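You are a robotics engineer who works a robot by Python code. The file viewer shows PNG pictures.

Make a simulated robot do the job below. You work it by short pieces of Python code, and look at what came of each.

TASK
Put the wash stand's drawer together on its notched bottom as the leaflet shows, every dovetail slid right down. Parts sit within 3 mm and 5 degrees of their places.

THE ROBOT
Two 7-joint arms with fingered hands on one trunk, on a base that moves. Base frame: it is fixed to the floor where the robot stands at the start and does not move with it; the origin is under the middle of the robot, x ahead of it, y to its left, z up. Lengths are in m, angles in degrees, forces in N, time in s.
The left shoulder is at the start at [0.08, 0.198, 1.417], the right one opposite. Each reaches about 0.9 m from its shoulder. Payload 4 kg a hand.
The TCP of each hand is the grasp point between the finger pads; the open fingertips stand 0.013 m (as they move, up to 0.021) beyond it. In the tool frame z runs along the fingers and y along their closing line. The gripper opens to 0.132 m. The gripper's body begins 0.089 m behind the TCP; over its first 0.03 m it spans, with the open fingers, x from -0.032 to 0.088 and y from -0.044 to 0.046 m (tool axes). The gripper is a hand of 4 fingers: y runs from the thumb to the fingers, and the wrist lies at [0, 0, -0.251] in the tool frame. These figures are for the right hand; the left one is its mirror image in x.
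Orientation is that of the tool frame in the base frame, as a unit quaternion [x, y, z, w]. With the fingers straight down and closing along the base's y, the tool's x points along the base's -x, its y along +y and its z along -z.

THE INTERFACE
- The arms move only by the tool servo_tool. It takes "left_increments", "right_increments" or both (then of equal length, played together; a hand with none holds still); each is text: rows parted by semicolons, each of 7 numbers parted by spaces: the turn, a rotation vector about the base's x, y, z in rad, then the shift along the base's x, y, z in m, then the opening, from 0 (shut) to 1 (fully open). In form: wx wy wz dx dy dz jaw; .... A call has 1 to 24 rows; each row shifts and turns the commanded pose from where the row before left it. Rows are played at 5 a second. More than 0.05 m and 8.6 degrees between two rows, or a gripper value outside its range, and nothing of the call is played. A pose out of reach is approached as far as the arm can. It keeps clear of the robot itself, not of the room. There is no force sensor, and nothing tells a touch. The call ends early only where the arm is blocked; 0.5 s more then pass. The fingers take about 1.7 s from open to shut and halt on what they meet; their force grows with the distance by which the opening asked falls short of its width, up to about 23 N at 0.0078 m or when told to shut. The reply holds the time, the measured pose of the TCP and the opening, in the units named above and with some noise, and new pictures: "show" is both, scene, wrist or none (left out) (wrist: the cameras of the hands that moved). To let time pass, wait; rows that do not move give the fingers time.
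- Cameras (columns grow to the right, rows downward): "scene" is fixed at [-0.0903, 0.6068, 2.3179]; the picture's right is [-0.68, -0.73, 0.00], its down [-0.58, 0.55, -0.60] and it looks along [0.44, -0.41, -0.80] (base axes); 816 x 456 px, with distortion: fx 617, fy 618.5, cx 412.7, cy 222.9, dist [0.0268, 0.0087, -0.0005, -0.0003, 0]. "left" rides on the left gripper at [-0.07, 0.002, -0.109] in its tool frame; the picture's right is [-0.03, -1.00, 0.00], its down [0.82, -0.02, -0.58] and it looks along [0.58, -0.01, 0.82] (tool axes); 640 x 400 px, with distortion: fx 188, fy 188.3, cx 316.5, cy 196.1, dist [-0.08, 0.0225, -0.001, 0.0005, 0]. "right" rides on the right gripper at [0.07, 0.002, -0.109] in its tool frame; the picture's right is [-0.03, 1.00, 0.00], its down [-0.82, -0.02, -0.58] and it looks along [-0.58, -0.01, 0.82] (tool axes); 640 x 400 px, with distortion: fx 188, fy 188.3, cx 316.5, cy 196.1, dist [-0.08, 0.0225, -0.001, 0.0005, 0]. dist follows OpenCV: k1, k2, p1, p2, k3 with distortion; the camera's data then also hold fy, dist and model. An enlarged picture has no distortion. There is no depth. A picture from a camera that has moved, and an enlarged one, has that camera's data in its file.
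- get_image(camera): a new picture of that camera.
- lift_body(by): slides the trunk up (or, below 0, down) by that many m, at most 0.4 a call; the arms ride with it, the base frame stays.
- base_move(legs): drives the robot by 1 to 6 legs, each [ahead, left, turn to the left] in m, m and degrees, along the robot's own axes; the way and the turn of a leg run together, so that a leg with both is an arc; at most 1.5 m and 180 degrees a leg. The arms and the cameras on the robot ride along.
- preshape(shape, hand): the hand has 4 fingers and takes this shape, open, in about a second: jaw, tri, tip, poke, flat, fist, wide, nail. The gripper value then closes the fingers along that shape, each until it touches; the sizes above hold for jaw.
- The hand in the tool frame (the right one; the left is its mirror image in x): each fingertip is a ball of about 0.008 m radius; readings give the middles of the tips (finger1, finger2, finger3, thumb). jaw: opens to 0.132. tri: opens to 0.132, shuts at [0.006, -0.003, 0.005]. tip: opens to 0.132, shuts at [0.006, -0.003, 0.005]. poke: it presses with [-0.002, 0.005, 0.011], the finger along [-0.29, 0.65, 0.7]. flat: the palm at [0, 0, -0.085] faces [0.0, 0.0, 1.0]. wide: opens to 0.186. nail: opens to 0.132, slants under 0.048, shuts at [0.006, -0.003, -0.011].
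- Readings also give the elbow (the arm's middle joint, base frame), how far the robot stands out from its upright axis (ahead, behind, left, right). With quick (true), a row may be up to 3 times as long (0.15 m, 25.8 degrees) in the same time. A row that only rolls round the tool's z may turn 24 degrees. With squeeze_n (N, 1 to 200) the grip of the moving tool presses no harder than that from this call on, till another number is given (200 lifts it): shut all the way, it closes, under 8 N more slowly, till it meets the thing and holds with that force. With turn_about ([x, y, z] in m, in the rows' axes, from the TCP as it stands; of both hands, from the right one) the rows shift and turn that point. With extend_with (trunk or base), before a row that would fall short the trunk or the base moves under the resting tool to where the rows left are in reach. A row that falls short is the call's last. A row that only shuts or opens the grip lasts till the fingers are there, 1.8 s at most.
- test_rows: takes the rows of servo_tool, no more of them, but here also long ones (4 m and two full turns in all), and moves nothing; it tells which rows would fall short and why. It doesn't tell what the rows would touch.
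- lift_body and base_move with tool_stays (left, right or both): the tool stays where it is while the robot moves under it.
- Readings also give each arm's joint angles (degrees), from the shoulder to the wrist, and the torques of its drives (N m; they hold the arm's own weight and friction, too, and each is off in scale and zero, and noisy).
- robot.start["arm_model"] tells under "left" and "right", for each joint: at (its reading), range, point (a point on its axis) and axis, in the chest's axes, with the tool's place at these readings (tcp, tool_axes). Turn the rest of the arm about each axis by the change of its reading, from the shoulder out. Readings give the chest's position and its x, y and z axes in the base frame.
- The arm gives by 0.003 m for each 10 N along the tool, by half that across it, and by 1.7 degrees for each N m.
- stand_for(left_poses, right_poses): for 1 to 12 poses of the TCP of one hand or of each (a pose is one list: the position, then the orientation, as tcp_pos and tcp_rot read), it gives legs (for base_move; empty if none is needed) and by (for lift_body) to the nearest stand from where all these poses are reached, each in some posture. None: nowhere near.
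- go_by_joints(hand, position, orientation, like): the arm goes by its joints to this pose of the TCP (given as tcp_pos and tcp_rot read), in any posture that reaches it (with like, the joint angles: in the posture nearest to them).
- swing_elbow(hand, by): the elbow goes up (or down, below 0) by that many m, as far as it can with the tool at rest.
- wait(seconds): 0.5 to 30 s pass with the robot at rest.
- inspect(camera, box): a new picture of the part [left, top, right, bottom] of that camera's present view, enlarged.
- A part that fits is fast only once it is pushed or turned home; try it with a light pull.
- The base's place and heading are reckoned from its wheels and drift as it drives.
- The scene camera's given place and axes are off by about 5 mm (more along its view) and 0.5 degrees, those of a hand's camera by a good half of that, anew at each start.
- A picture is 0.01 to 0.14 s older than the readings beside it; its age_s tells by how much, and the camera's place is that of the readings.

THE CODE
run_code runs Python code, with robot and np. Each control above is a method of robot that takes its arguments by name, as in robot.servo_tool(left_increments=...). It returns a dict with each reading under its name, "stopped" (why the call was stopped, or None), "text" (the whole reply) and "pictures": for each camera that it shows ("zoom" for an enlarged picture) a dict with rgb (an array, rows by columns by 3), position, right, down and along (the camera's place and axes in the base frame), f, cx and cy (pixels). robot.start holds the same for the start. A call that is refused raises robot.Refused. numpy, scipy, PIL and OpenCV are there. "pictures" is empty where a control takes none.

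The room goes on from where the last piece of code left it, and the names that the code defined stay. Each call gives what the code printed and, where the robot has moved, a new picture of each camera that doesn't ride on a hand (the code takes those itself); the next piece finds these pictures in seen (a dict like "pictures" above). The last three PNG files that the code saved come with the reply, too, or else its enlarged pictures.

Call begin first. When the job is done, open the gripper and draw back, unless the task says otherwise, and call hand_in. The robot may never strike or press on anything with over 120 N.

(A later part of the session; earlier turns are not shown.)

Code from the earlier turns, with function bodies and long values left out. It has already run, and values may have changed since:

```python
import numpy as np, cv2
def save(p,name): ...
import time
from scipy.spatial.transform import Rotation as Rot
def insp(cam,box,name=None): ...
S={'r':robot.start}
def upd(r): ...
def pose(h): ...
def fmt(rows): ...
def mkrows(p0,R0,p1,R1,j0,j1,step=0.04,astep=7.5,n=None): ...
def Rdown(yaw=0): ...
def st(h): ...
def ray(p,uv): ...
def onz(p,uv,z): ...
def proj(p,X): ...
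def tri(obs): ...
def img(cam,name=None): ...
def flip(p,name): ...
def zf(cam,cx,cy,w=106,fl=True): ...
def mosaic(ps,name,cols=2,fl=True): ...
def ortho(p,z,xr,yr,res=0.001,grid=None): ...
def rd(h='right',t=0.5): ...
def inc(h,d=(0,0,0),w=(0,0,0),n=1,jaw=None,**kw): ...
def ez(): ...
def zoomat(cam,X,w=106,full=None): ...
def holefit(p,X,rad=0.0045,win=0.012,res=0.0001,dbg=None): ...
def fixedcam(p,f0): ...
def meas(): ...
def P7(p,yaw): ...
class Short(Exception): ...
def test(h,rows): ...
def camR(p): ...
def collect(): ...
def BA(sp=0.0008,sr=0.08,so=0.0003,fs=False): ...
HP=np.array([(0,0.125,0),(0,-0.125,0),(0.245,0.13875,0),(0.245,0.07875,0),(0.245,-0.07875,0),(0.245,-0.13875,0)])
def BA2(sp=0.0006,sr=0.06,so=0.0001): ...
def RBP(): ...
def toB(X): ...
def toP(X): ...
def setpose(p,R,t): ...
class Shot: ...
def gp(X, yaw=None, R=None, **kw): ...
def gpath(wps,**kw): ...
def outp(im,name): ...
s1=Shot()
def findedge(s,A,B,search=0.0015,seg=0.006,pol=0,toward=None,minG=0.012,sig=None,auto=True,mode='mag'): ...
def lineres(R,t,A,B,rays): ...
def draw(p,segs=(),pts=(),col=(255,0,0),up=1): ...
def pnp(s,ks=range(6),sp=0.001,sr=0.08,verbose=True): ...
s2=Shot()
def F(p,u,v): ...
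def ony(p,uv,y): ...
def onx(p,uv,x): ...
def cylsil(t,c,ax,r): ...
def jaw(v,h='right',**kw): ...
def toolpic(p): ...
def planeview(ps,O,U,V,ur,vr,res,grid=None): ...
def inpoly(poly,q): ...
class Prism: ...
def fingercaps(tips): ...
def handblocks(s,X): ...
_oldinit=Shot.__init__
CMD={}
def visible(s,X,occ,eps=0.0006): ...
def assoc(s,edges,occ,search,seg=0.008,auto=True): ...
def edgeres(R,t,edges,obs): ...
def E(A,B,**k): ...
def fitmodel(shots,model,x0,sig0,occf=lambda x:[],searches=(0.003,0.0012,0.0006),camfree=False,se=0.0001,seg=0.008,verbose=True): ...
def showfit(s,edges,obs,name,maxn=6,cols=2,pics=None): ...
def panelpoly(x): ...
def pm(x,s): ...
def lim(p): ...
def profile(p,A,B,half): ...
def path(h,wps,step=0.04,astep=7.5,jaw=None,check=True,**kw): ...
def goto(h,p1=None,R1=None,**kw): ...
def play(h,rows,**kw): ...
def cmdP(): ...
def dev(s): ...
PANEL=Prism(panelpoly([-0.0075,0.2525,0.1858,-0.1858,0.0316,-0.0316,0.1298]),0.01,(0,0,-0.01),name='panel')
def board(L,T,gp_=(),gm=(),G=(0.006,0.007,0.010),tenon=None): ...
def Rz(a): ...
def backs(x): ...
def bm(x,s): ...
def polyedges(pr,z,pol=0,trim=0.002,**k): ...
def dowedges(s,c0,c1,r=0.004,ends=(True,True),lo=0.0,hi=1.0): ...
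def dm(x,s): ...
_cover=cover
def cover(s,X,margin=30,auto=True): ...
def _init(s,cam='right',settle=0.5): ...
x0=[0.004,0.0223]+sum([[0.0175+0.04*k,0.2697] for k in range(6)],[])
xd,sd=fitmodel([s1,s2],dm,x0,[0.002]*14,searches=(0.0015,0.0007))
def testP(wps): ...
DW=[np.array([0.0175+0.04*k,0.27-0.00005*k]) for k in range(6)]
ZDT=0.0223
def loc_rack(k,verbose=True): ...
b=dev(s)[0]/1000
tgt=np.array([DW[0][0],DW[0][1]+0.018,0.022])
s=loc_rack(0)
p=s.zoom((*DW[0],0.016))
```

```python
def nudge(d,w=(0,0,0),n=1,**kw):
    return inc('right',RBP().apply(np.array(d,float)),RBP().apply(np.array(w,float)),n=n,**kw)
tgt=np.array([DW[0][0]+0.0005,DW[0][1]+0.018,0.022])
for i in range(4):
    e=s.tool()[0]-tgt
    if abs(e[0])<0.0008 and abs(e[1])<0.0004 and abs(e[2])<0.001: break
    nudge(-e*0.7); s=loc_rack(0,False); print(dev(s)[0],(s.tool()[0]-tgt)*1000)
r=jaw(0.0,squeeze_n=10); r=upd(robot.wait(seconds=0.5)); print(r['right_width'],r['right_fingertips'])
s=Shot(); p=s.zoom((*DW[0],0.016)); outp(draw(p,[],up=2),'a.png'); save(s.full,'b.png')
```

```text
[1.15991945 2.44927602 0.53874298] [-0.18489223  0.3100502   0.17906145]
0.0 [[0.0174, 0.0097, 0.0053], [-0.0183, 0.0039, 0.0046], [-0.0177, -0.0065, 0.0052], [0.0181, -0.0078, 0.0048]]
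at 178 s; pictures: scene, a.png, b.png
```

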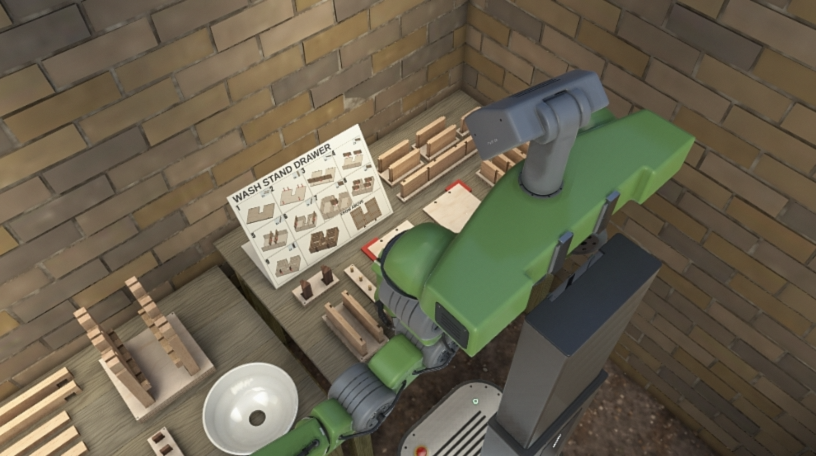

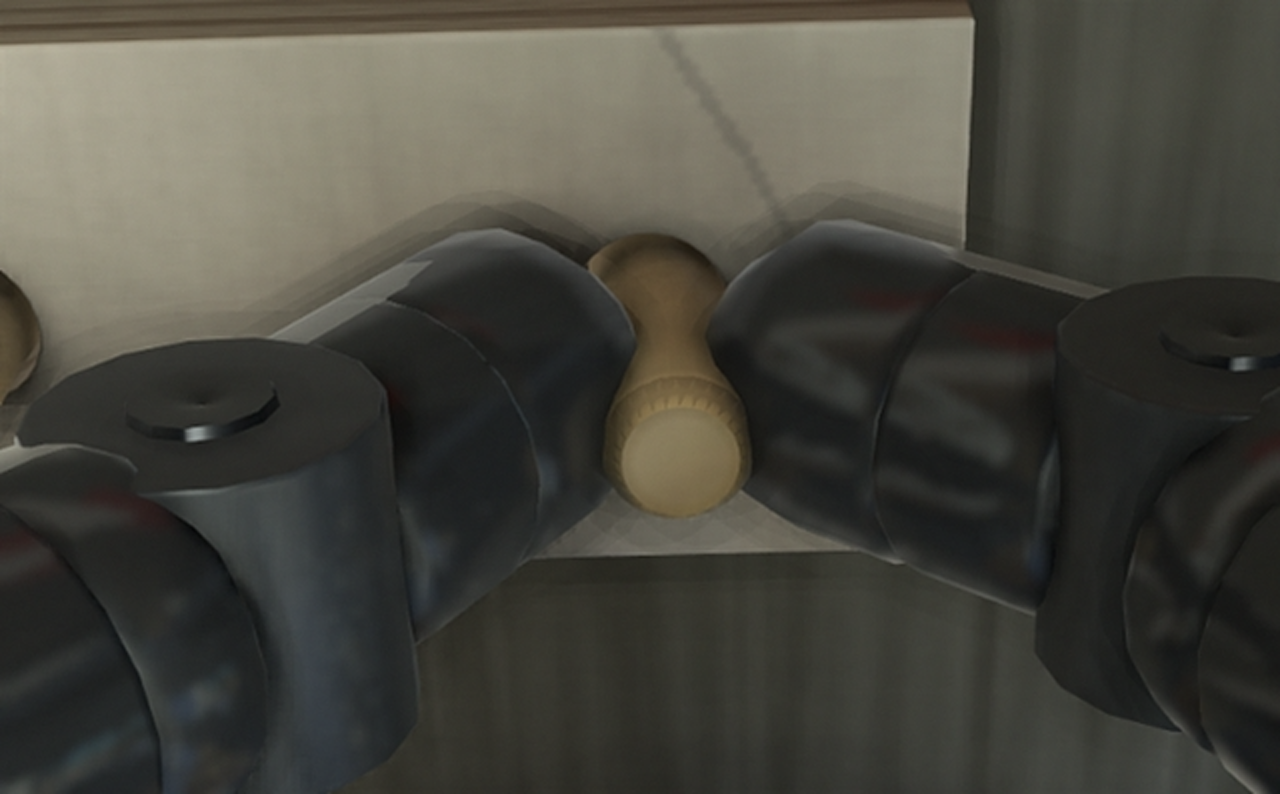

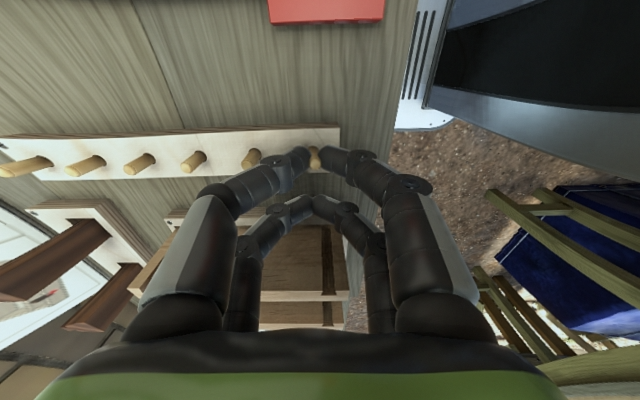

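```python
nudge((0,0,0.04),n=6)
s=Shot(); print(S['r']['right_fingertips'],dev(s))
pt,Rt=s.tool(); p=s.zoom(pt+Rt.apply([0.018,0,0.015])); outp(draw(p,[],up=2),'a.png'); save(s.full,'b.png')
```

```text
[[0.0174, 0.0097, 0.0053], [-0.0183, 0.0039, 0.0046], [-0.0177, -0.0065, 0.0052], [0.0181, -0.0078, 0.0048]] (array([ 0.52018592, -0.26929488,  2.00892052]), array([ 0.24265813, -0.16533341, -0.11850418]))
at 180 s; pictures: scene, a.png, b.png
```

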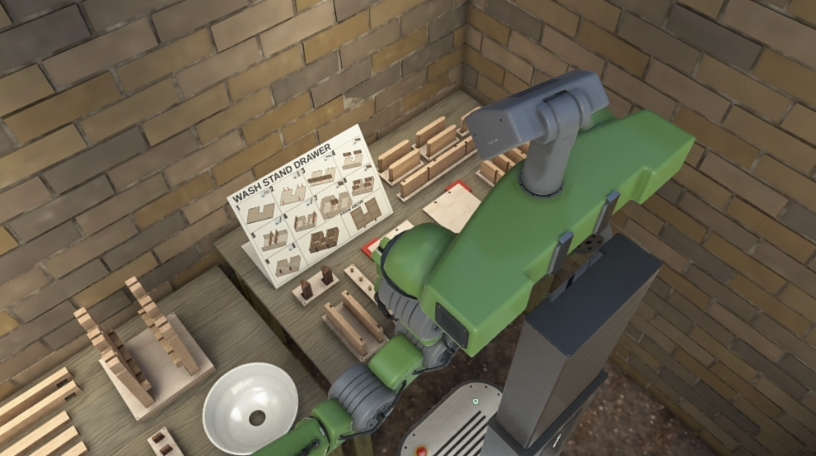

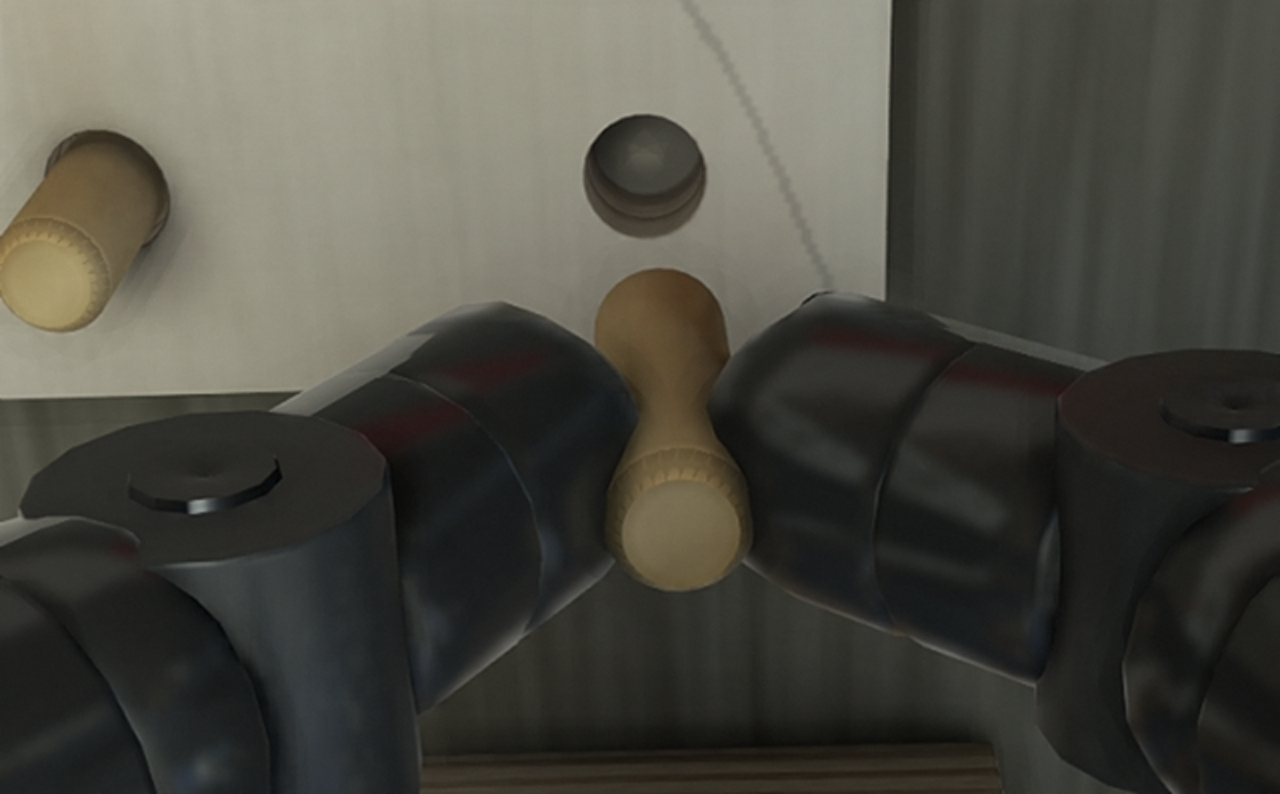

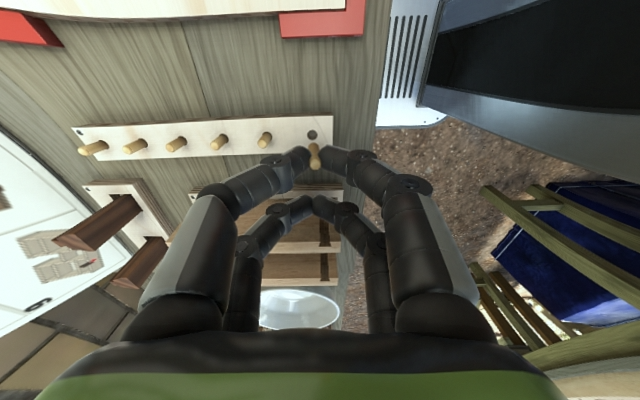

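```python
def circ(c,r,angs,ax=(0,0,1),ref=(1,0,0),inward=True,hl=0.0006,**k):
    ax=np.array(ax,float); v=np.array(ref,float); v=v-(v@ax)*ax; v/=np.linalg.norm(v); w=np.cross(ax,v); o=[]
    for a in np.radians(angs):
        n=v*np.cos(a)+w*np.sin(a); tt=np.cross(ax,n); m=np.array(c)+n*(r-0.00001)
        o.append(E(m-tt*hl,m+tt*hl,tw=-n if inward else n,seg=1,**k))
    return o
_hb=handblocks
def handblocks(s,X): return False if getattr(s,'nohand',False) else _hb(s,X)
def heldends(s,x):
    pt,Rt=s.tool(); return pt+Rt.apply(x[:3]),pt+Rt.apply(x[3:6])
def hdm(x,s):
    a,b=heldends(s,x); ax=(a-b)/np.linalg.norm(a-b)
    return circ(a,0.00397,range(-70,71,14),ax,a-s.t,pol=1,mode='chroma',minG=0.008)+circ(b,0.00397,range(-70,71,14),ax,s.t-b,pol=1,mode='chroma',minG=0.008)
s.nohand=True
xh,sd=fitmodel([s],hdm,[0.018,0.001,0,0.018,0.001,0.025],[0.003,0.003,0.001,0.003,0.003,0.01],searches=(0.002,0.001,0.0005))
outp(draw(p,[(e['A'],e['B']) for e in hdm(xh,s)],[o[4] for o in fitmodel.OB[0]],up=2),'a.png')
ims=[]
for z in (-0.002,-0.004,-0.006):
    ims.append(draw(p,[(e['A'],e['B']) for e in circ((DW[0][0]-0.0006,DW[0][1]-0.002,z),0.0048,range(0,360,20))+circ((DW[0][0]-0.0006,DW[0][1]-0.002,0.0044),0.0048,range(0,360,20))],up=4)[150:550,1100:1500])
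mosaic(ims,'b.png',cols=3)
```

```text
n 21 inl 18 med 0.016 x [17.99  2.29  0.12 17.44  0.83 27.44] sd [0.54 0.09 0.98 0.88 0.08 2.46]
at 180 s; pictures: a.png, b.png
```

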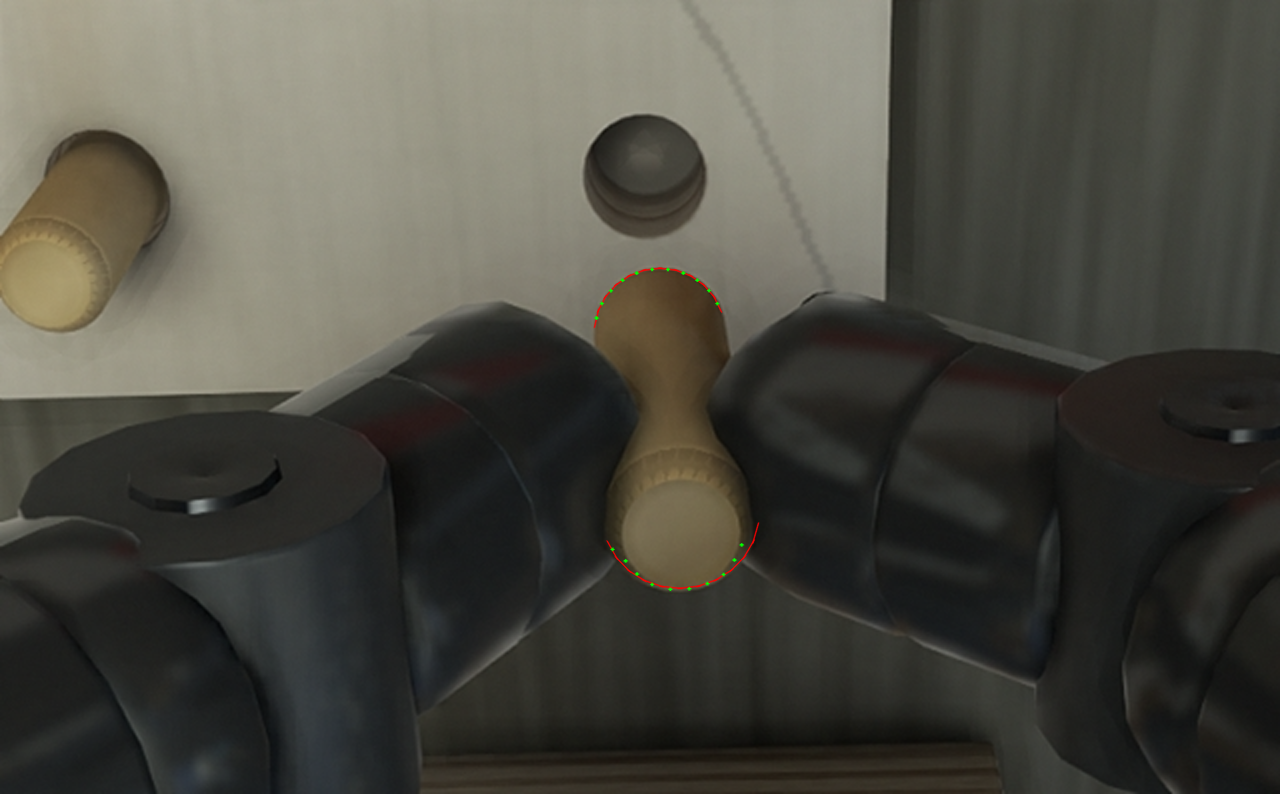

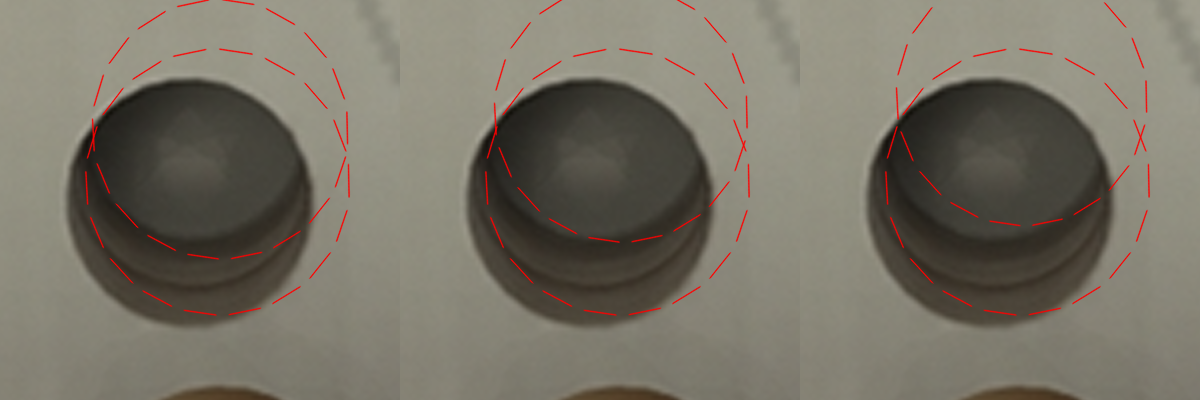

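```python
RH=0.00435
def cylprism(a,b,r=0.004,name='dowel'):
    ax=(a-b); L=np.linalg.norm(ax); ax=ax/L; u=np.cross([0,1,0],ax); u/=np.linalg.norm(u)
    an=np.radians(np.arange(0,360,30)); return Prism(np.c_[np.cos(an),np.sin(an)]*r*1.04,L,b,np.c_[u,np.cross(ax,u),ax],name)
DONE={}   # things in place: name -> Prism
def holeedges(ks): return sum([circ(HP[k],RH,range(0,360,20),pol=1,inward=False,minG=0.02) for k in ks],[])
def fit_held_dowel(s,xh,verbose=False):
    s.nohand=True
    def m(x,s):
        a,b=heldends(s,[x[0],x[1],xh[2],x[2],x[3],xh[5]]); ax=(a-b)/np.linalg.norm(a-b)
        return circ(a+ax*0.0013,0.0031,range(0,360,24),ax,a-s.t,pol=1,minG=0.01,smax=0.0008)+circ(b,0.00397,range(-70,71,14),ax,s.t-b,pol=1,mode='chroma',minG=0.008)
    cover(s,heldends(s,xh)[1],margin=110)
    x,sd=fitmodel([s],m,np.array(xh)[[0,1,3,4]],[0.002]*4,searches=(0.0015,0.0007,0.0004),verbose=verbose)
    s.nohand=False; s.hm=m(x,s); s.hob=fitmodel.OB[0]
    return np.array([x[0],x[1],xh[2],x[2],x[3],xh[5]])
def loc_hole(k,xh,verbose=False):
    s=Shot(); xh=fit_held_dowel(s,xh,verbose)
    free=[j for j in range(6) if 'dowel%d'%j not in DONE and np.linalg.norm(HP[j]-HP[k])<0.1]
    def m(x,s):
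        near=lambda X: np.linalg.norm(X[:2]-HP[k][:2])<0.09
        return holeedges(free)+polyedges(PANEL,0.01,pol=1,only=near)
    def occ(x):
        a,b=heldends(s,xh); return [cylprism(a,b,0.0045,'held')]+list(DONE.values())
    fitmodel([s],m,[0],[1],occf=occ,searches=(0.003,0.001,0.0005),camfree=True,verbose=verbose)
    s.m=m(0,s); s.ob=fitmodel.OB[0]; s.nh=sum(1 for o in s.ob if np.linalg.norm(s.m[o[0]]['A']-HP[k])<0.006)
    return s,xh
def showd(s,name,X=None):
    p=s.z[0]; outp(draw(p,[(e['A'],e['B']) for e in s.m+s.hm],[o[4] for o in s.ob+s.hob if o[2+1] is p],up=2),name)
xh=np.array([0.018,0.002,0.0,0.0175,0.0008,0.0273])
gpath([((0.0175,0.25,0.075),90),((0,0.143,0.075),90),((0,0.143,0.055),90)])
s,xh=loc_hole(0,xh,True); print(xh*1000,dev(s),s.nh); a,b=heldends(s,xh); print((b-HP[0])*1000,(a-b)*1000)
showd(s,'a.png'); save(s.full,'b.png')
```

```text
n 26 inl 24 med 0.022 x [18.01  2.14 17.55  0.85] sd [0.05 0.05 0.04 0.05]
n 29 inl 28 med 0.016 x [0.] sd [1000.]
[18.01443642  2.13607622  0.         17.55083391  0.84833943 27.3       ] (array([ 0.00835102, -1.34140234,  1.46069834]), array([ 0.38668613, -0.13034732, -0.15667702])) 16
[-0.82548259 -0.7052851  29.04096553] [-1.35135134 -0.64421854 27.29325971]
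at 182 s; pictures: scene, a.png, b.png
```

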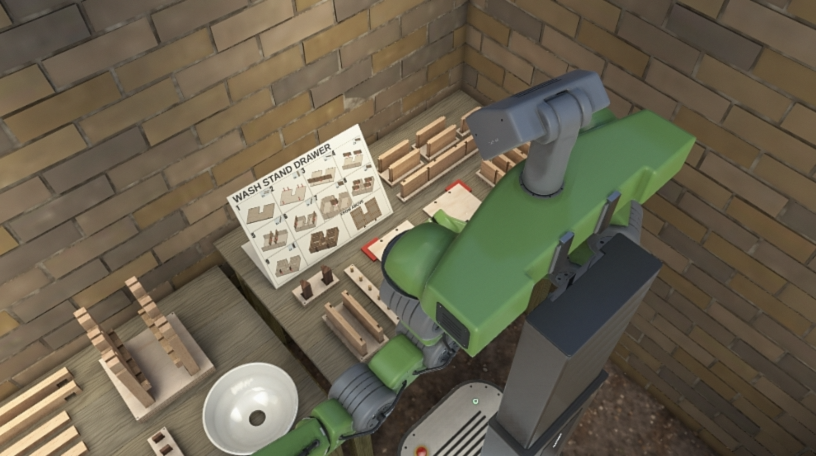

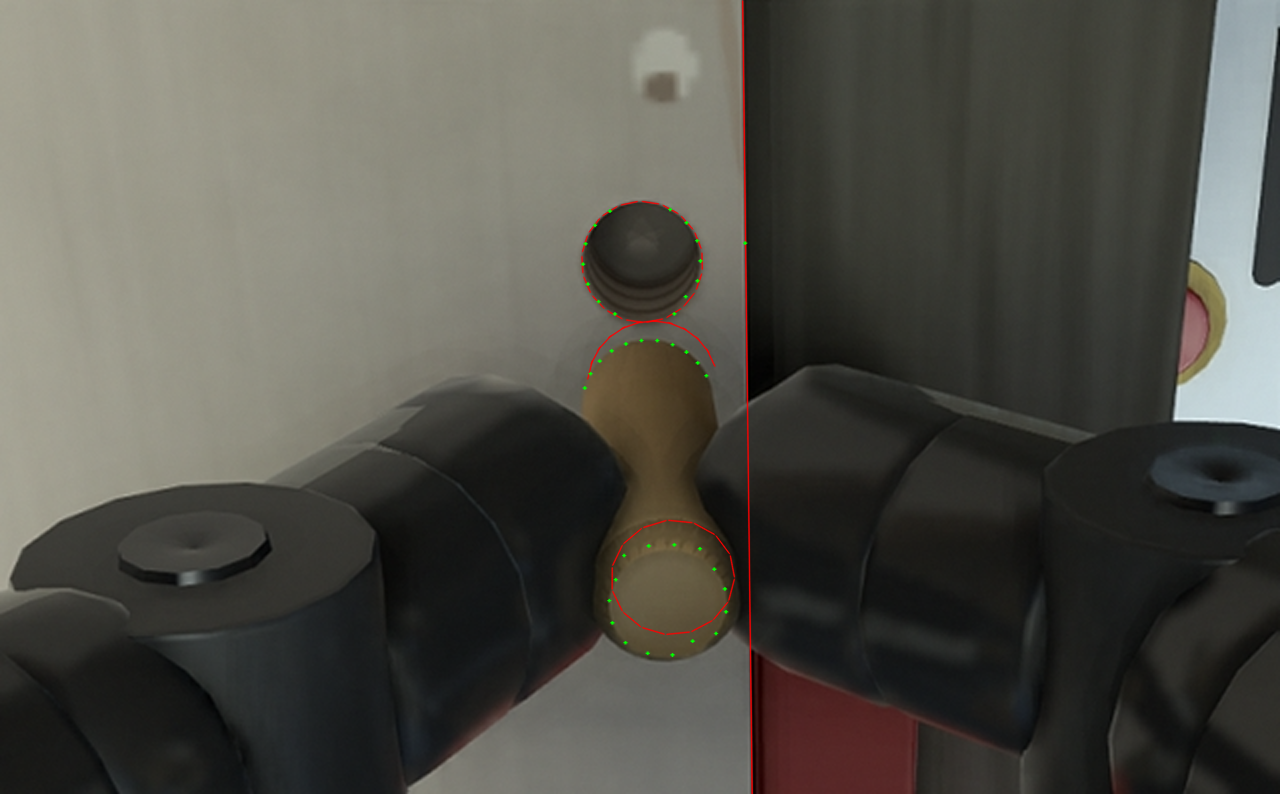

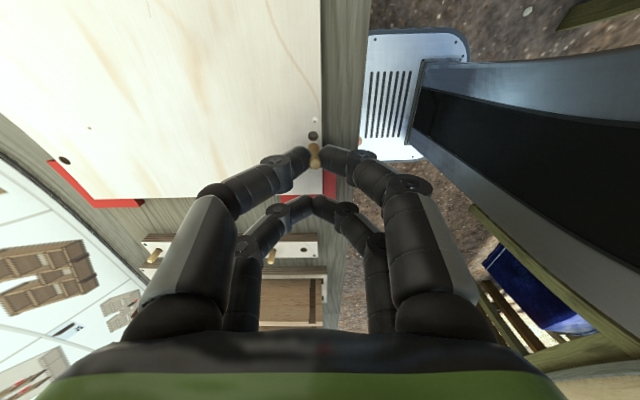

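```python
def movepoint(s,Xcur,Xdes,w=np.zeros(3),gain=1.0,n=None,step=0.008):
    """turn by rotvec w (rad) about Xcur and bring it to Xdes"""
    pt,_=s.tool(); R=Rot.from_rotvec(w)
    d=(R.apply(pt-Xcur)+Xcur-pt)+(np.array(Xdes)-Xcur)*gain
    if n is None: n=max(1,int(np.ceil(np.linalg.norm(d)/step)),int(np.ceil(np.degrees(np.linalg.norm(w))/4)))
    r=nudge(d,np.degrees(w),n=n)
    if r['stopped'] or r['bad']: raise Short(str(r['stopped']))
def showd(s,name,xh):
    a,b=heldends(s,xh); ax=(a-b)/np.linalg.norm(a-b); hm=circ(b,0.00397,range(-70,71,14),ax,s.t-b)
    p=s.z[0]; outp(draw(p,[(e['A'],e['B']) for e in s.m+hm],[o[4] for o in s.ob+s.hob if o[3] is p],up=2)[100:700,340:940],name)
ax=(a-b)/np.linalg.norm(a-b)
movepoint(s,b,HP[0]+[0,0,0.0045],np.cross(ax,[0,0,1]))
for i in range(5):
    s,xh=loc_hole(0,xh); a,b=heldends(s,xh); e=b-HP[0]; print(xh*1000,dev(s)[0],s.nh,e*1000,(a-b)*1000)
    if np.linalg.norm(e[:2])<0.0004 and abs(e[2]-0.0035)<0.0012: break
    movepoint(s,b,HP[0]+[0,0,0.0035],gain=0.6)
showd(s,'a.png',xh)
```

```text
[18.00513037  2.13931092  0.         17.56503779  0.87357094 27.3       ] [-0.91368603 -0.19528612  3.33895217] 8 [-0.87304127  1.02278144  6.44710118] [-0.05060017  0.13368893 27.33249616]
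[17.99038744  2.14086205  0.         17.56191025  0.88255304 27.3       ] [-0.94349503 -0.19608868  3.35446956] 5 [-0.44911884  0.39491183  4.71080662] [ 0.02083786  0.16191426 27.33185475]
[17.99748877  2.12332566  0.         17.55004072  0.84081674 27.3       ] [-0.3083005  -0.51028827  3.08697469] 0 [ 0.50548415 -0.11661133  3.69514606] [-0.00260856  0.11354336 27.33353508]
[17.98027438  2.14111721  0.         17.55472555  0.86648059 27.3       ] [0.25879617 0.93626376 2.0869404 ] 7 [0.74650479 1.40493984 2.57259013] [-0.00587534  0.12660035 27.33275925]
[18.02582591  2.12889847  0.         17.56337345  0.87796933 27.3       ] [-0.18912356 -0.14256795  2.40797168] 0 [-0.1504336  -0.52957826  3.45270488] [ 0.01243407  0.09318192 27.33239559]
at 189 s; pictures: scene, a.png
```

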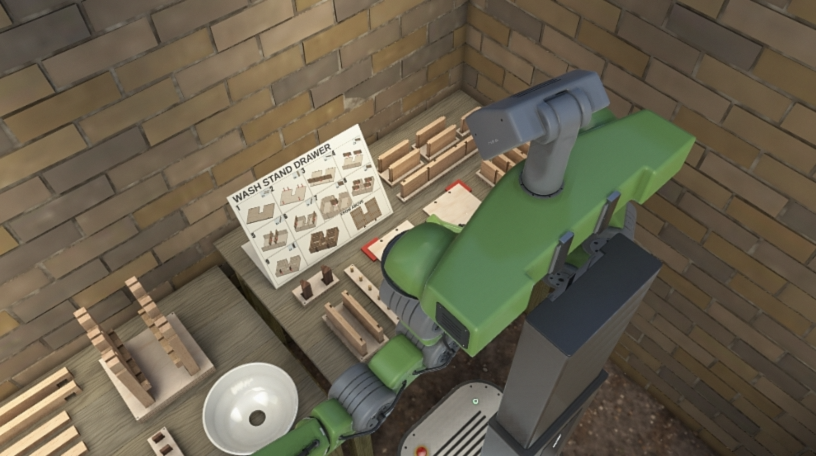

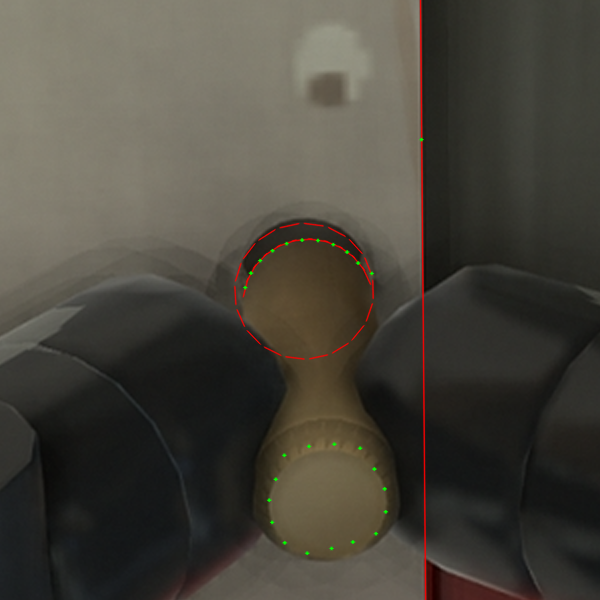

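```python
def assoc(s,edges,occ,search,seg=0.008,auto=True):
    out=[]
    for i,e in enumerate(edges):
        A,B=e['A'],e['B']; L=np.linalg.norm(B-A); n=max(1,int(round(L/e.get('seg',seg))))
        for k in range(n):
            a=A+(B-A)*k/n; b=A+(B-A)*(k+1)/n
            if np.linalg.norm((a+b)/2-s.t)>e.get('maxd',0.45): continue
            if e.get('only') is not None and not e['only']((a+b)/2): continue
            if not e.get('force'):
                nn=np.cross(b-a,(a+b)/2-s.t); nn/=np.linalg.norm(nn)
                oo=[o for o in occ if o.name!=e.get('own')]
                if not(visible(s,a,occ) and visible(s,b,occ) and all(visible(s,(a+b)/2+nn*g*0.0012,oo,0.003) for g in(1,-1))): continue
            for f in findedge(s,a,b,search=min(search,e.get('smax',1)),seg=1,pol=e.get('pol',0),toward=e.get('tw'),auto=auto,mode=e.get('mode','mag'),minG=e.get('minG',0.012)): out.append((i,)+f+((k+0.5)/n,))
    return out
def loc_hole(k,xh,verbose=False):
    s=Shot(); xh=fit_held_dowel(s,xh,verbose)
    free=[j for j in range(6) if j!=k and 'dowel%d'%j not in DONE and np.linalg.norm(HP[j]-HP[k])<0.1]
    def m(x,s):
        near=lambda X: np.linalg.norm(X[:2]-HP[k][:2])<0.09
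        return circ(HP[k],RH,range(-56,57,14),ref=s.t-HP[k],pol=1,inward=False,minG=0.02,force=True)+holeedges(free)+polyedges(PANEL,0.01,pol=1,only=near)
    def occ(x):
        a,b=heldends(s,xh); return [cylprism(a,b,0.0045,'held')]+list(DONE.values())
    fitmodel([s],m,[0],[1],occf=occ,searches=(0.003,0.001,0.0005),camfree=True,verbose=verbose)
    s.m=m(0,s); s.ob=fitmodel.OB[0]; s.nh=sum(1 for o in s.ob if o[0]<9)
    return s,xh
for i in range(5):
    s,xh=loc_hole(0,xh); a,b=heldends(s,xh); e=b-HP[0]; print(dev(s)[0],s.nh,e*1000,(a-b)*1000)
    if np.linalg.norm(e[:2])<0.0005: break
    movepoint(s,b,HP[0]+[0,0,0.0035],gain=0.5)
showd(s,'a.png',xh)
if np.linalg.norm(e[:2])<0.0005:
    nudge((-e[0]*0.5,-e[1]*0.5,-(e[2]+0.003)))
    s,xh=loc_hole(0,xh); a,b=heldends(s,xh); e=b-HP[0]; print(xh*1000,dev(s)[0],s.nh,e*1000,(a-b)*1000); showd(s,'b.png',xh)
```

```text
[ 0.47832311 -0.30562912  3.49341618] 9 [ 0.6683888  -0.39297271  4.58095711] [-0.07171208  0.14673733 27.33296078]
[ 0.43932371 -0.33251951  3.78539045] 9 [ 0.29446802 -0.23070629  4.33290954] [-0.06946087  0.16326859 27.33256136]
[17.86386999  1.95296128  0.         16.93267907  1.42189415 27.3       ] [0.77517089 1.06768274 4.01140161] 9 [-0.06635201  1.89499363 -2.75100848] [ 0.67214029 -0.32879951 27.31079031]
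at 191 s; pictures: scene, a.png, b.png
```

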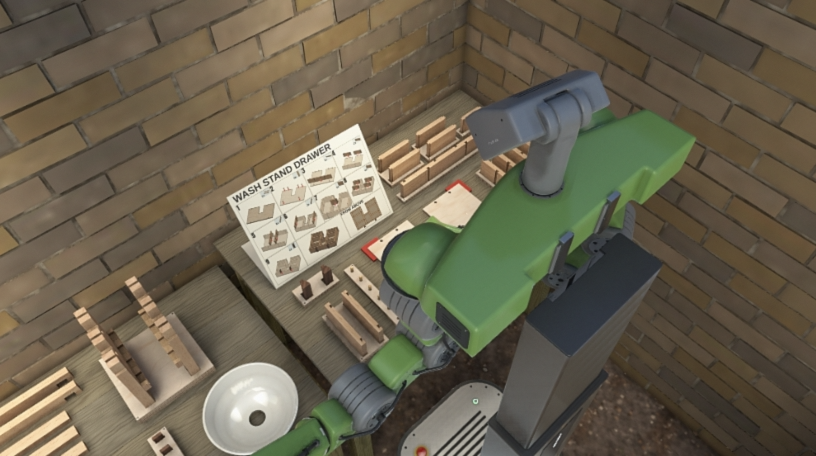

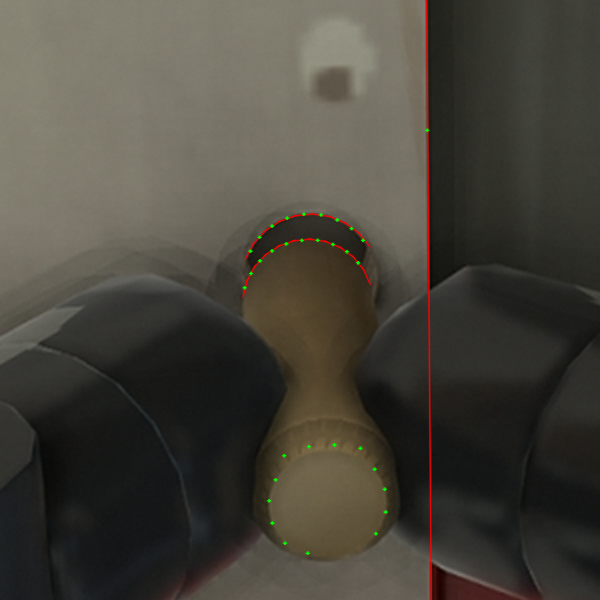

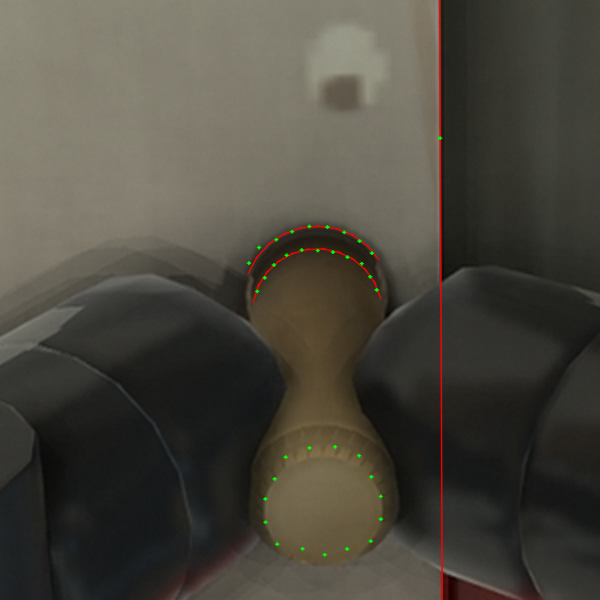

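```python
ims=[]
for d in [(-0.0004,-0.001,-0.003),(0,0,-0.002),(0,0,-0.002),(0,0,-0.0015)]:
    nudge(d,n=2)
    s,x2=loc_hole(0,xh); a,b=heldends(s,x2); print(x2[:2]*1000,dev(s)[0],s.nh,(a-HP[0])*1000,s.tool()[0]*1000,S['r']['right_joint torques'])
    ims.append(s.z[0]['rgb'][50:350,170:470])
mosaic(ims,'a.png',cols=4)
```

```text
[17.64604499  1.79214986] [1.16148522 1.72748795 4.35127789] 9 [ 0.7706268   1.44170313 21.89636187] [  2.58166826 144.07934888  21.41856907] [-1.16, 1.99, 6.78, 4.68, 0.08, 0.03, -0.05]
[17.50572798  1.36364291] [1.84541963 1.30085714 5.7118112 ] 9 [ 1.86715093  1.15682194 21.27708336] [  3.26560268 143.65271807  20.77910238] [-1.17, 1.65, 6.11, 4.13, 0.2, 0.0, -0.06]
[17.23416901  1.46804069] [2.05551948 0.8551914  8.27662247] 9 [ 1.93515859  0.9865394  21.84629171] [  3.47570252 143.20705234  21.34391365] [-1.27, 1.19, 5.26, 3.41, 0.2, 0.0, -0.06]
[16.90029602  1.63079434] [1.11917056 2.22074314 5.92798478] 9 [ 0.86547038  2.68394413 17.99605112] [  2.5393536  144.57260408  17.49527596] [-1.38, 1.44, 5.82, 4.13, 0.42, 0.17, -0.03]
at 196 s; pictures: scene, a.png
```

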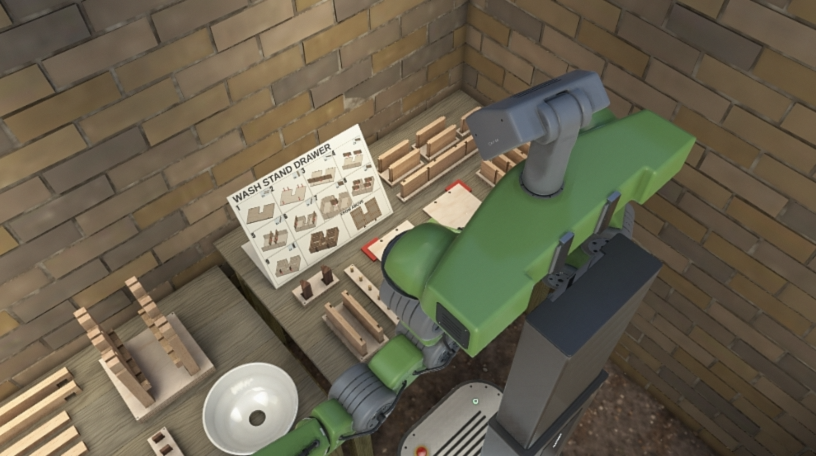

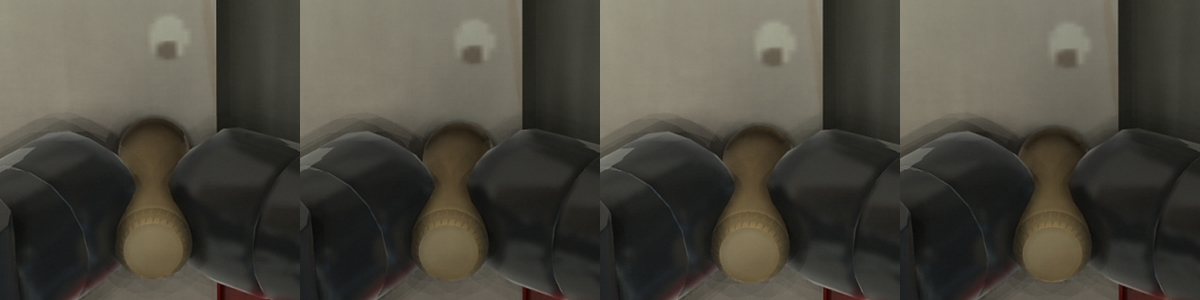

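```python
def fixededges(extra=True):
    free=[j for j in range(6) if 'dowel%d'%j not in DONE]
    return holeedges(free)+polyedges(PANEL,0.01,pol=1,seg=0.015,maxd=0.36)
def loc_hole(k,xh,verbose=False):
    s=Shot(); xh=fit_held_dowel(s,xh,verbose)
    free=[j for j in range(6) if j!=k and 'dowel%d'%j not in DONE and np.linalg.norm(HP[j]-HP[k])<0.3]
    def m(x,s):
        return circ(HP[k],RH,range(-56,57,14),ref=s.t-HP[k],pol=1,inward=False,minG=0.02,force=True)+holeedges(free)+polyedges(PANEL,0.01,pol=1,seg=0.012,maxd=0.30)
    def occ(x):
        a,b=heldends(s,xh); return [cylprism(a,b,0.0045,'held')]+list(DONE.values())
    fitmodel([s],m,[0],[1],occf=occ,searches=(0.003,0.001,0.0005),camfree=True,verbose=verbose)
    s.m=m(0,s); s.ob=fitmodel.OB[0]; s.nh=sum(1 for o in s.ob if o[0]<9)
    return s,xh
t=time.time()
s,x2=loc_hole(0,xh,True); a,b=heldends(s,x2); print(x2[:2]*1000,dev(s),s.nh,(a-HP[0])*1000,s.tool()[0]*1000,len(s.z),time.time()-t)
showfit(s,s.m,s.ob,'a.png',6)
for i in range(3): print(upd(robot.wait(seconds=0.5))['right_joint torques'])
```

```text
n 25 inl 20 med 0.064 x [16.88  1.64 15.77  1.59] sd [0.06 0.04 0.05 0.08]
n 26 inl 25 med 0.024 x [0.] sd [1000.]
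[16.88055746  1.63699672] (array([1.17402929, 2.22842269, 5.75555078]), array([-0.1241029 , -0.40897131, -0.2414184 ])) 9 [ 0.89445695  2.71343479 17.82605201] [  2.59421233 144.58028363  17.32284196] 7 9.100771427154541
[-1.42, 1.55, 5.92, 4.1, 0.36, 0.18, -0.04]
[-1.35, 1.56, 6.0, 4.15, 0.39, 0.18, -0.03]
[-1.43, 1.67, 6.05, 4.23, 0.36, 0.2, -0.03]
at 198 s; pictures: scene, a.png
```

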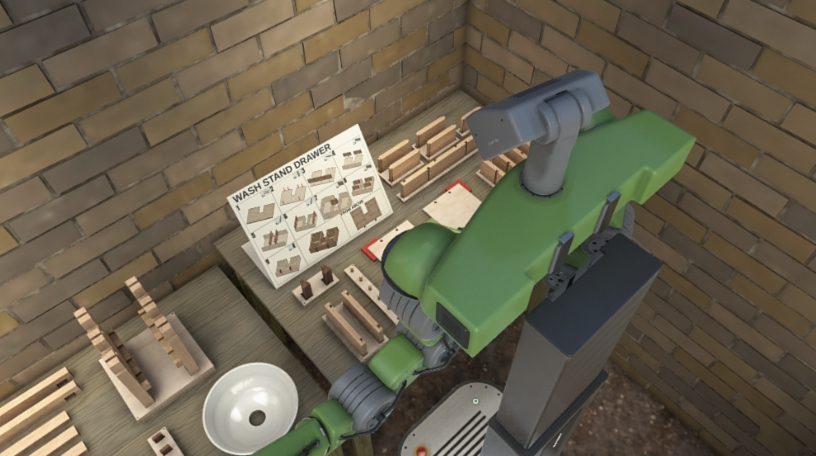

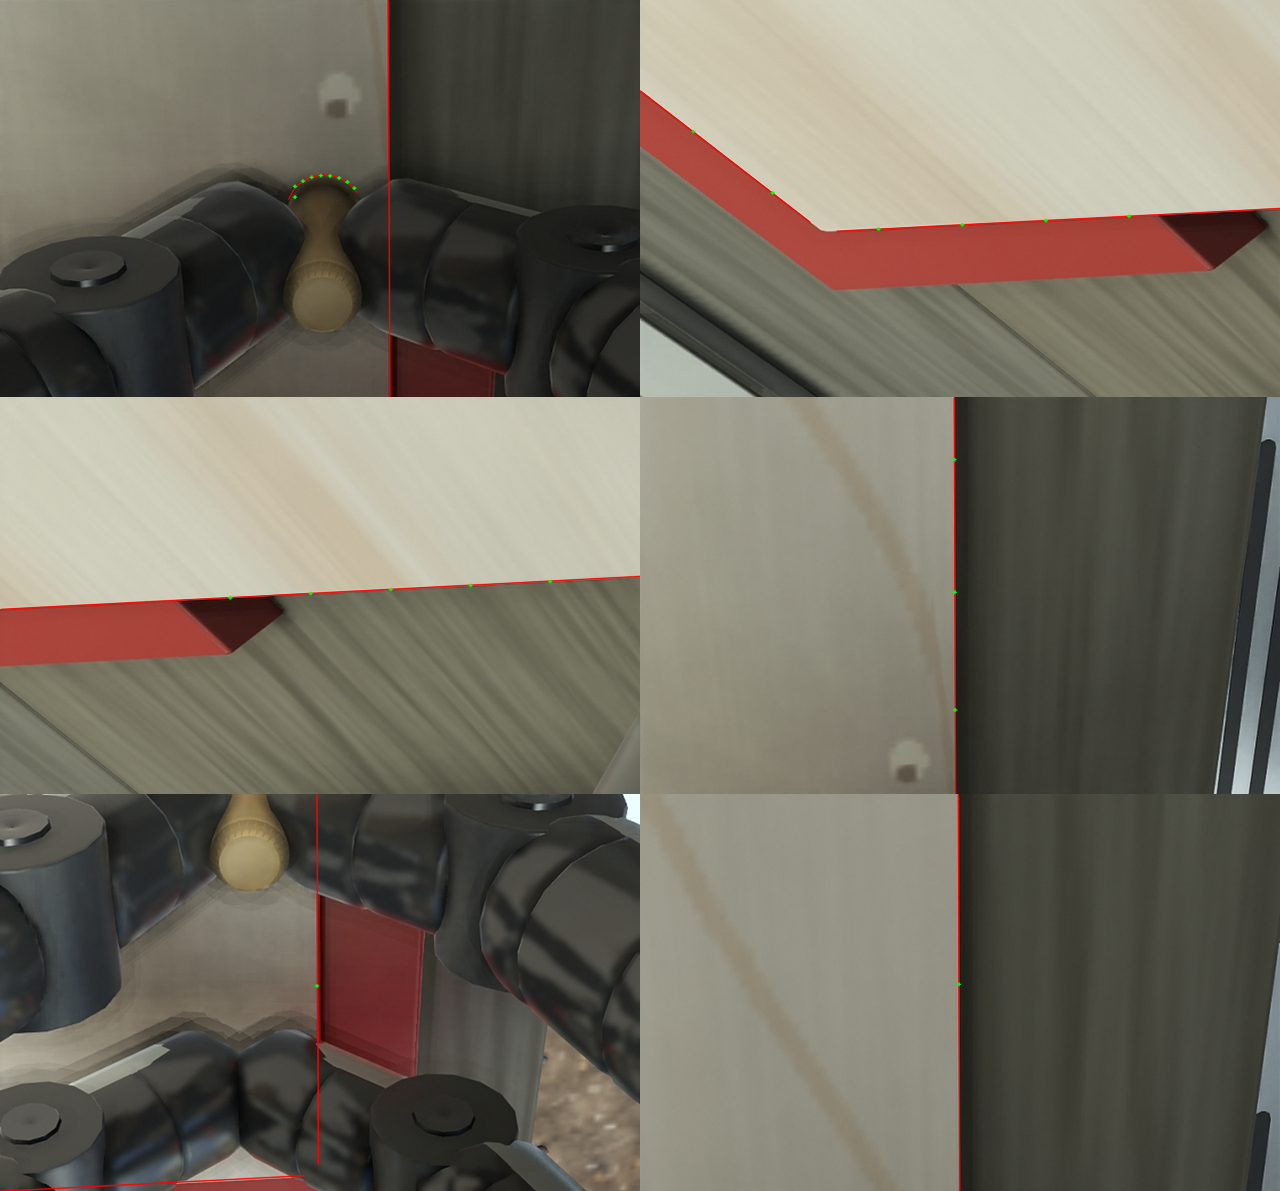

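```python
nudge((-0.0005,-0.001,0.002))
jaw(0.16); nudge((0,0,0.045),n=4)
def locpanel(s=None,maxd=0.30,extra=[],occ=[],verbose=False):
    s=s or Shot()
    free=[j for j in range(6) if 'dowel%d'%j not in DONE and np.linalg.norm(HP[j]-s.t)<maxd+0.05]
    m=lambda x,s: holeedges(free)+polyedges(PANEL,0.01,pol=1,seg=0.012,maxd=maxd)+extra
    fitmodel([s],m,[0],[1],occf=lambda x:list(DONE.values())+occ,searches=(0.003,0.001,0.0005),camfree=True,verbose=verbose)
    s.m=m(0,s); s.ob=fitmodel.OB[0]; return s
DONE['dowel0']=cylprism(HP[0]+[0,0,0.021],HP[0],name='dowel0')
sa=locpanel(verbose=True); cover(sa,HP[0]+[0,0,0.01],margin=100)
gp((0.09,0.10,0.07),90); sb=locpanel(verbose=True); cover(sb,HP[0]+[0,0,0.01],margin=100)
def dm1(x,s): return dowedges(s,(x[0],x[1],0.002),x[2:5],0.00393,ends=(False,True),lo=0.1)
xx,sd=fitmodel([sa,sb],dm1,[0,0.125,0,0.125,0.0195],[0.002]*5,searches=(0.002,0.001,0.0005))
mosaic([draw(cover(q,HP[0]+[0,0,0.01],margin=100),[(e['A'],e['B']) for e in dm1(xx,q)]) for q in (sa,sb)],'a.png')
```

```text
n 37 inl 37 med 0.026 x [0.] sd [1000.]
n 62 inl 62 med 0.033 x [0.] sd [1000.]
n 16 inl 16 med 0.019 x [  0.04 123.96   0.41 124.34  19.71] sd [0.08 0.84 0.05 0.54 1.34]
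at 203 s; pictures: scene, a.png
```

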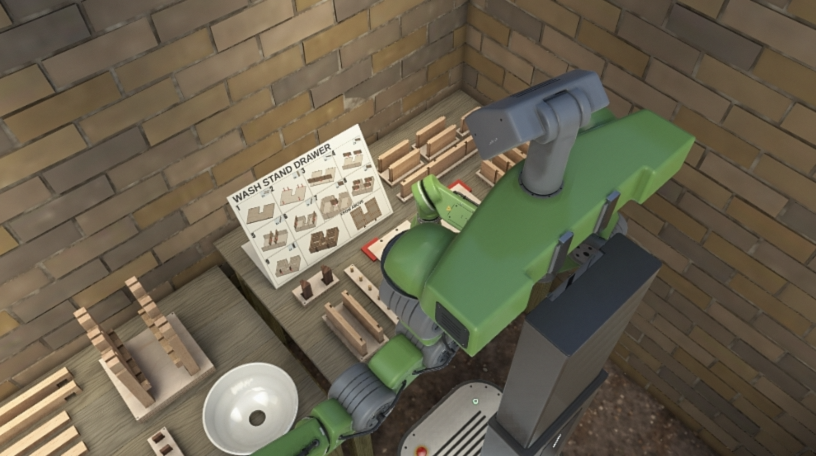

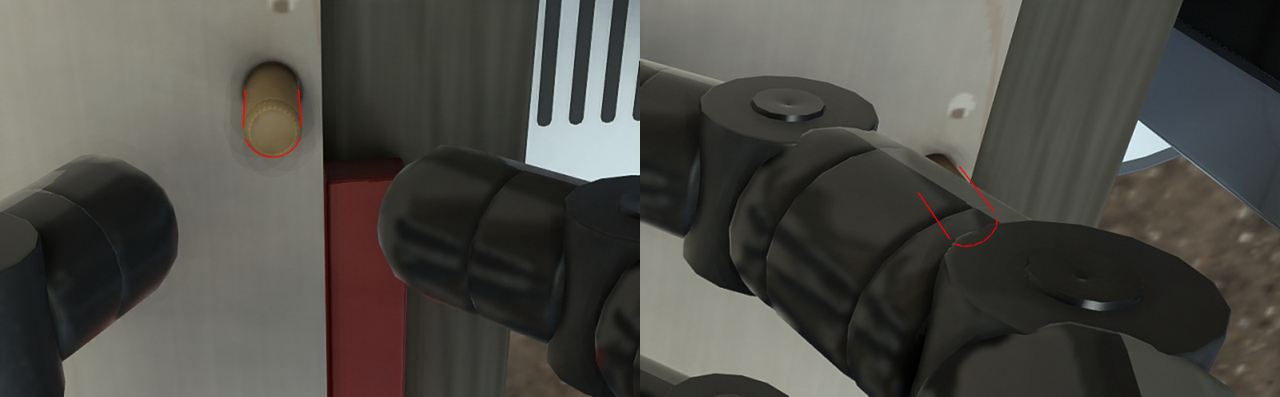

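```python
gp((0.12,0.19,0.07),90); sb=locpanel(verbose=True); cover(sb,HP[0]+[0,0,0.01],margin=100)
xx,sd=fitmodel([sa,sb],dm1,[0,0.125,0,0.125,0.0195],[0.002]*5,searches=(0.002,0.001,0.0005))
mosaic([draw(cover(q,HP[0]+[0,0,0.01],margin=100),[(e['A'],e['B']) for e in dm1(xx,q)]) for q in (sa,sb)],'a.png')
print(dev(sa),dev(sb))
```

```text
n 57 inl 56 med 0.027 x [0.] sd [1000.]
n 32 inl 32 med 0.044 x [  0.09 124.93   0.39 124.45  19.37] sd [0.08 0.08 0.05 0.05 0.09]
(array([0.93458024, 0.57294885, 3.87548275]), array([ 0.07946178, -0.24222741, -0.15743576])) (array([-0.82311565, -1.71229403,  3.54369367]), array([ 0.24622733, -0.29918349, -0.11577382]))
at 205 s; pictures: scene, a.png
```

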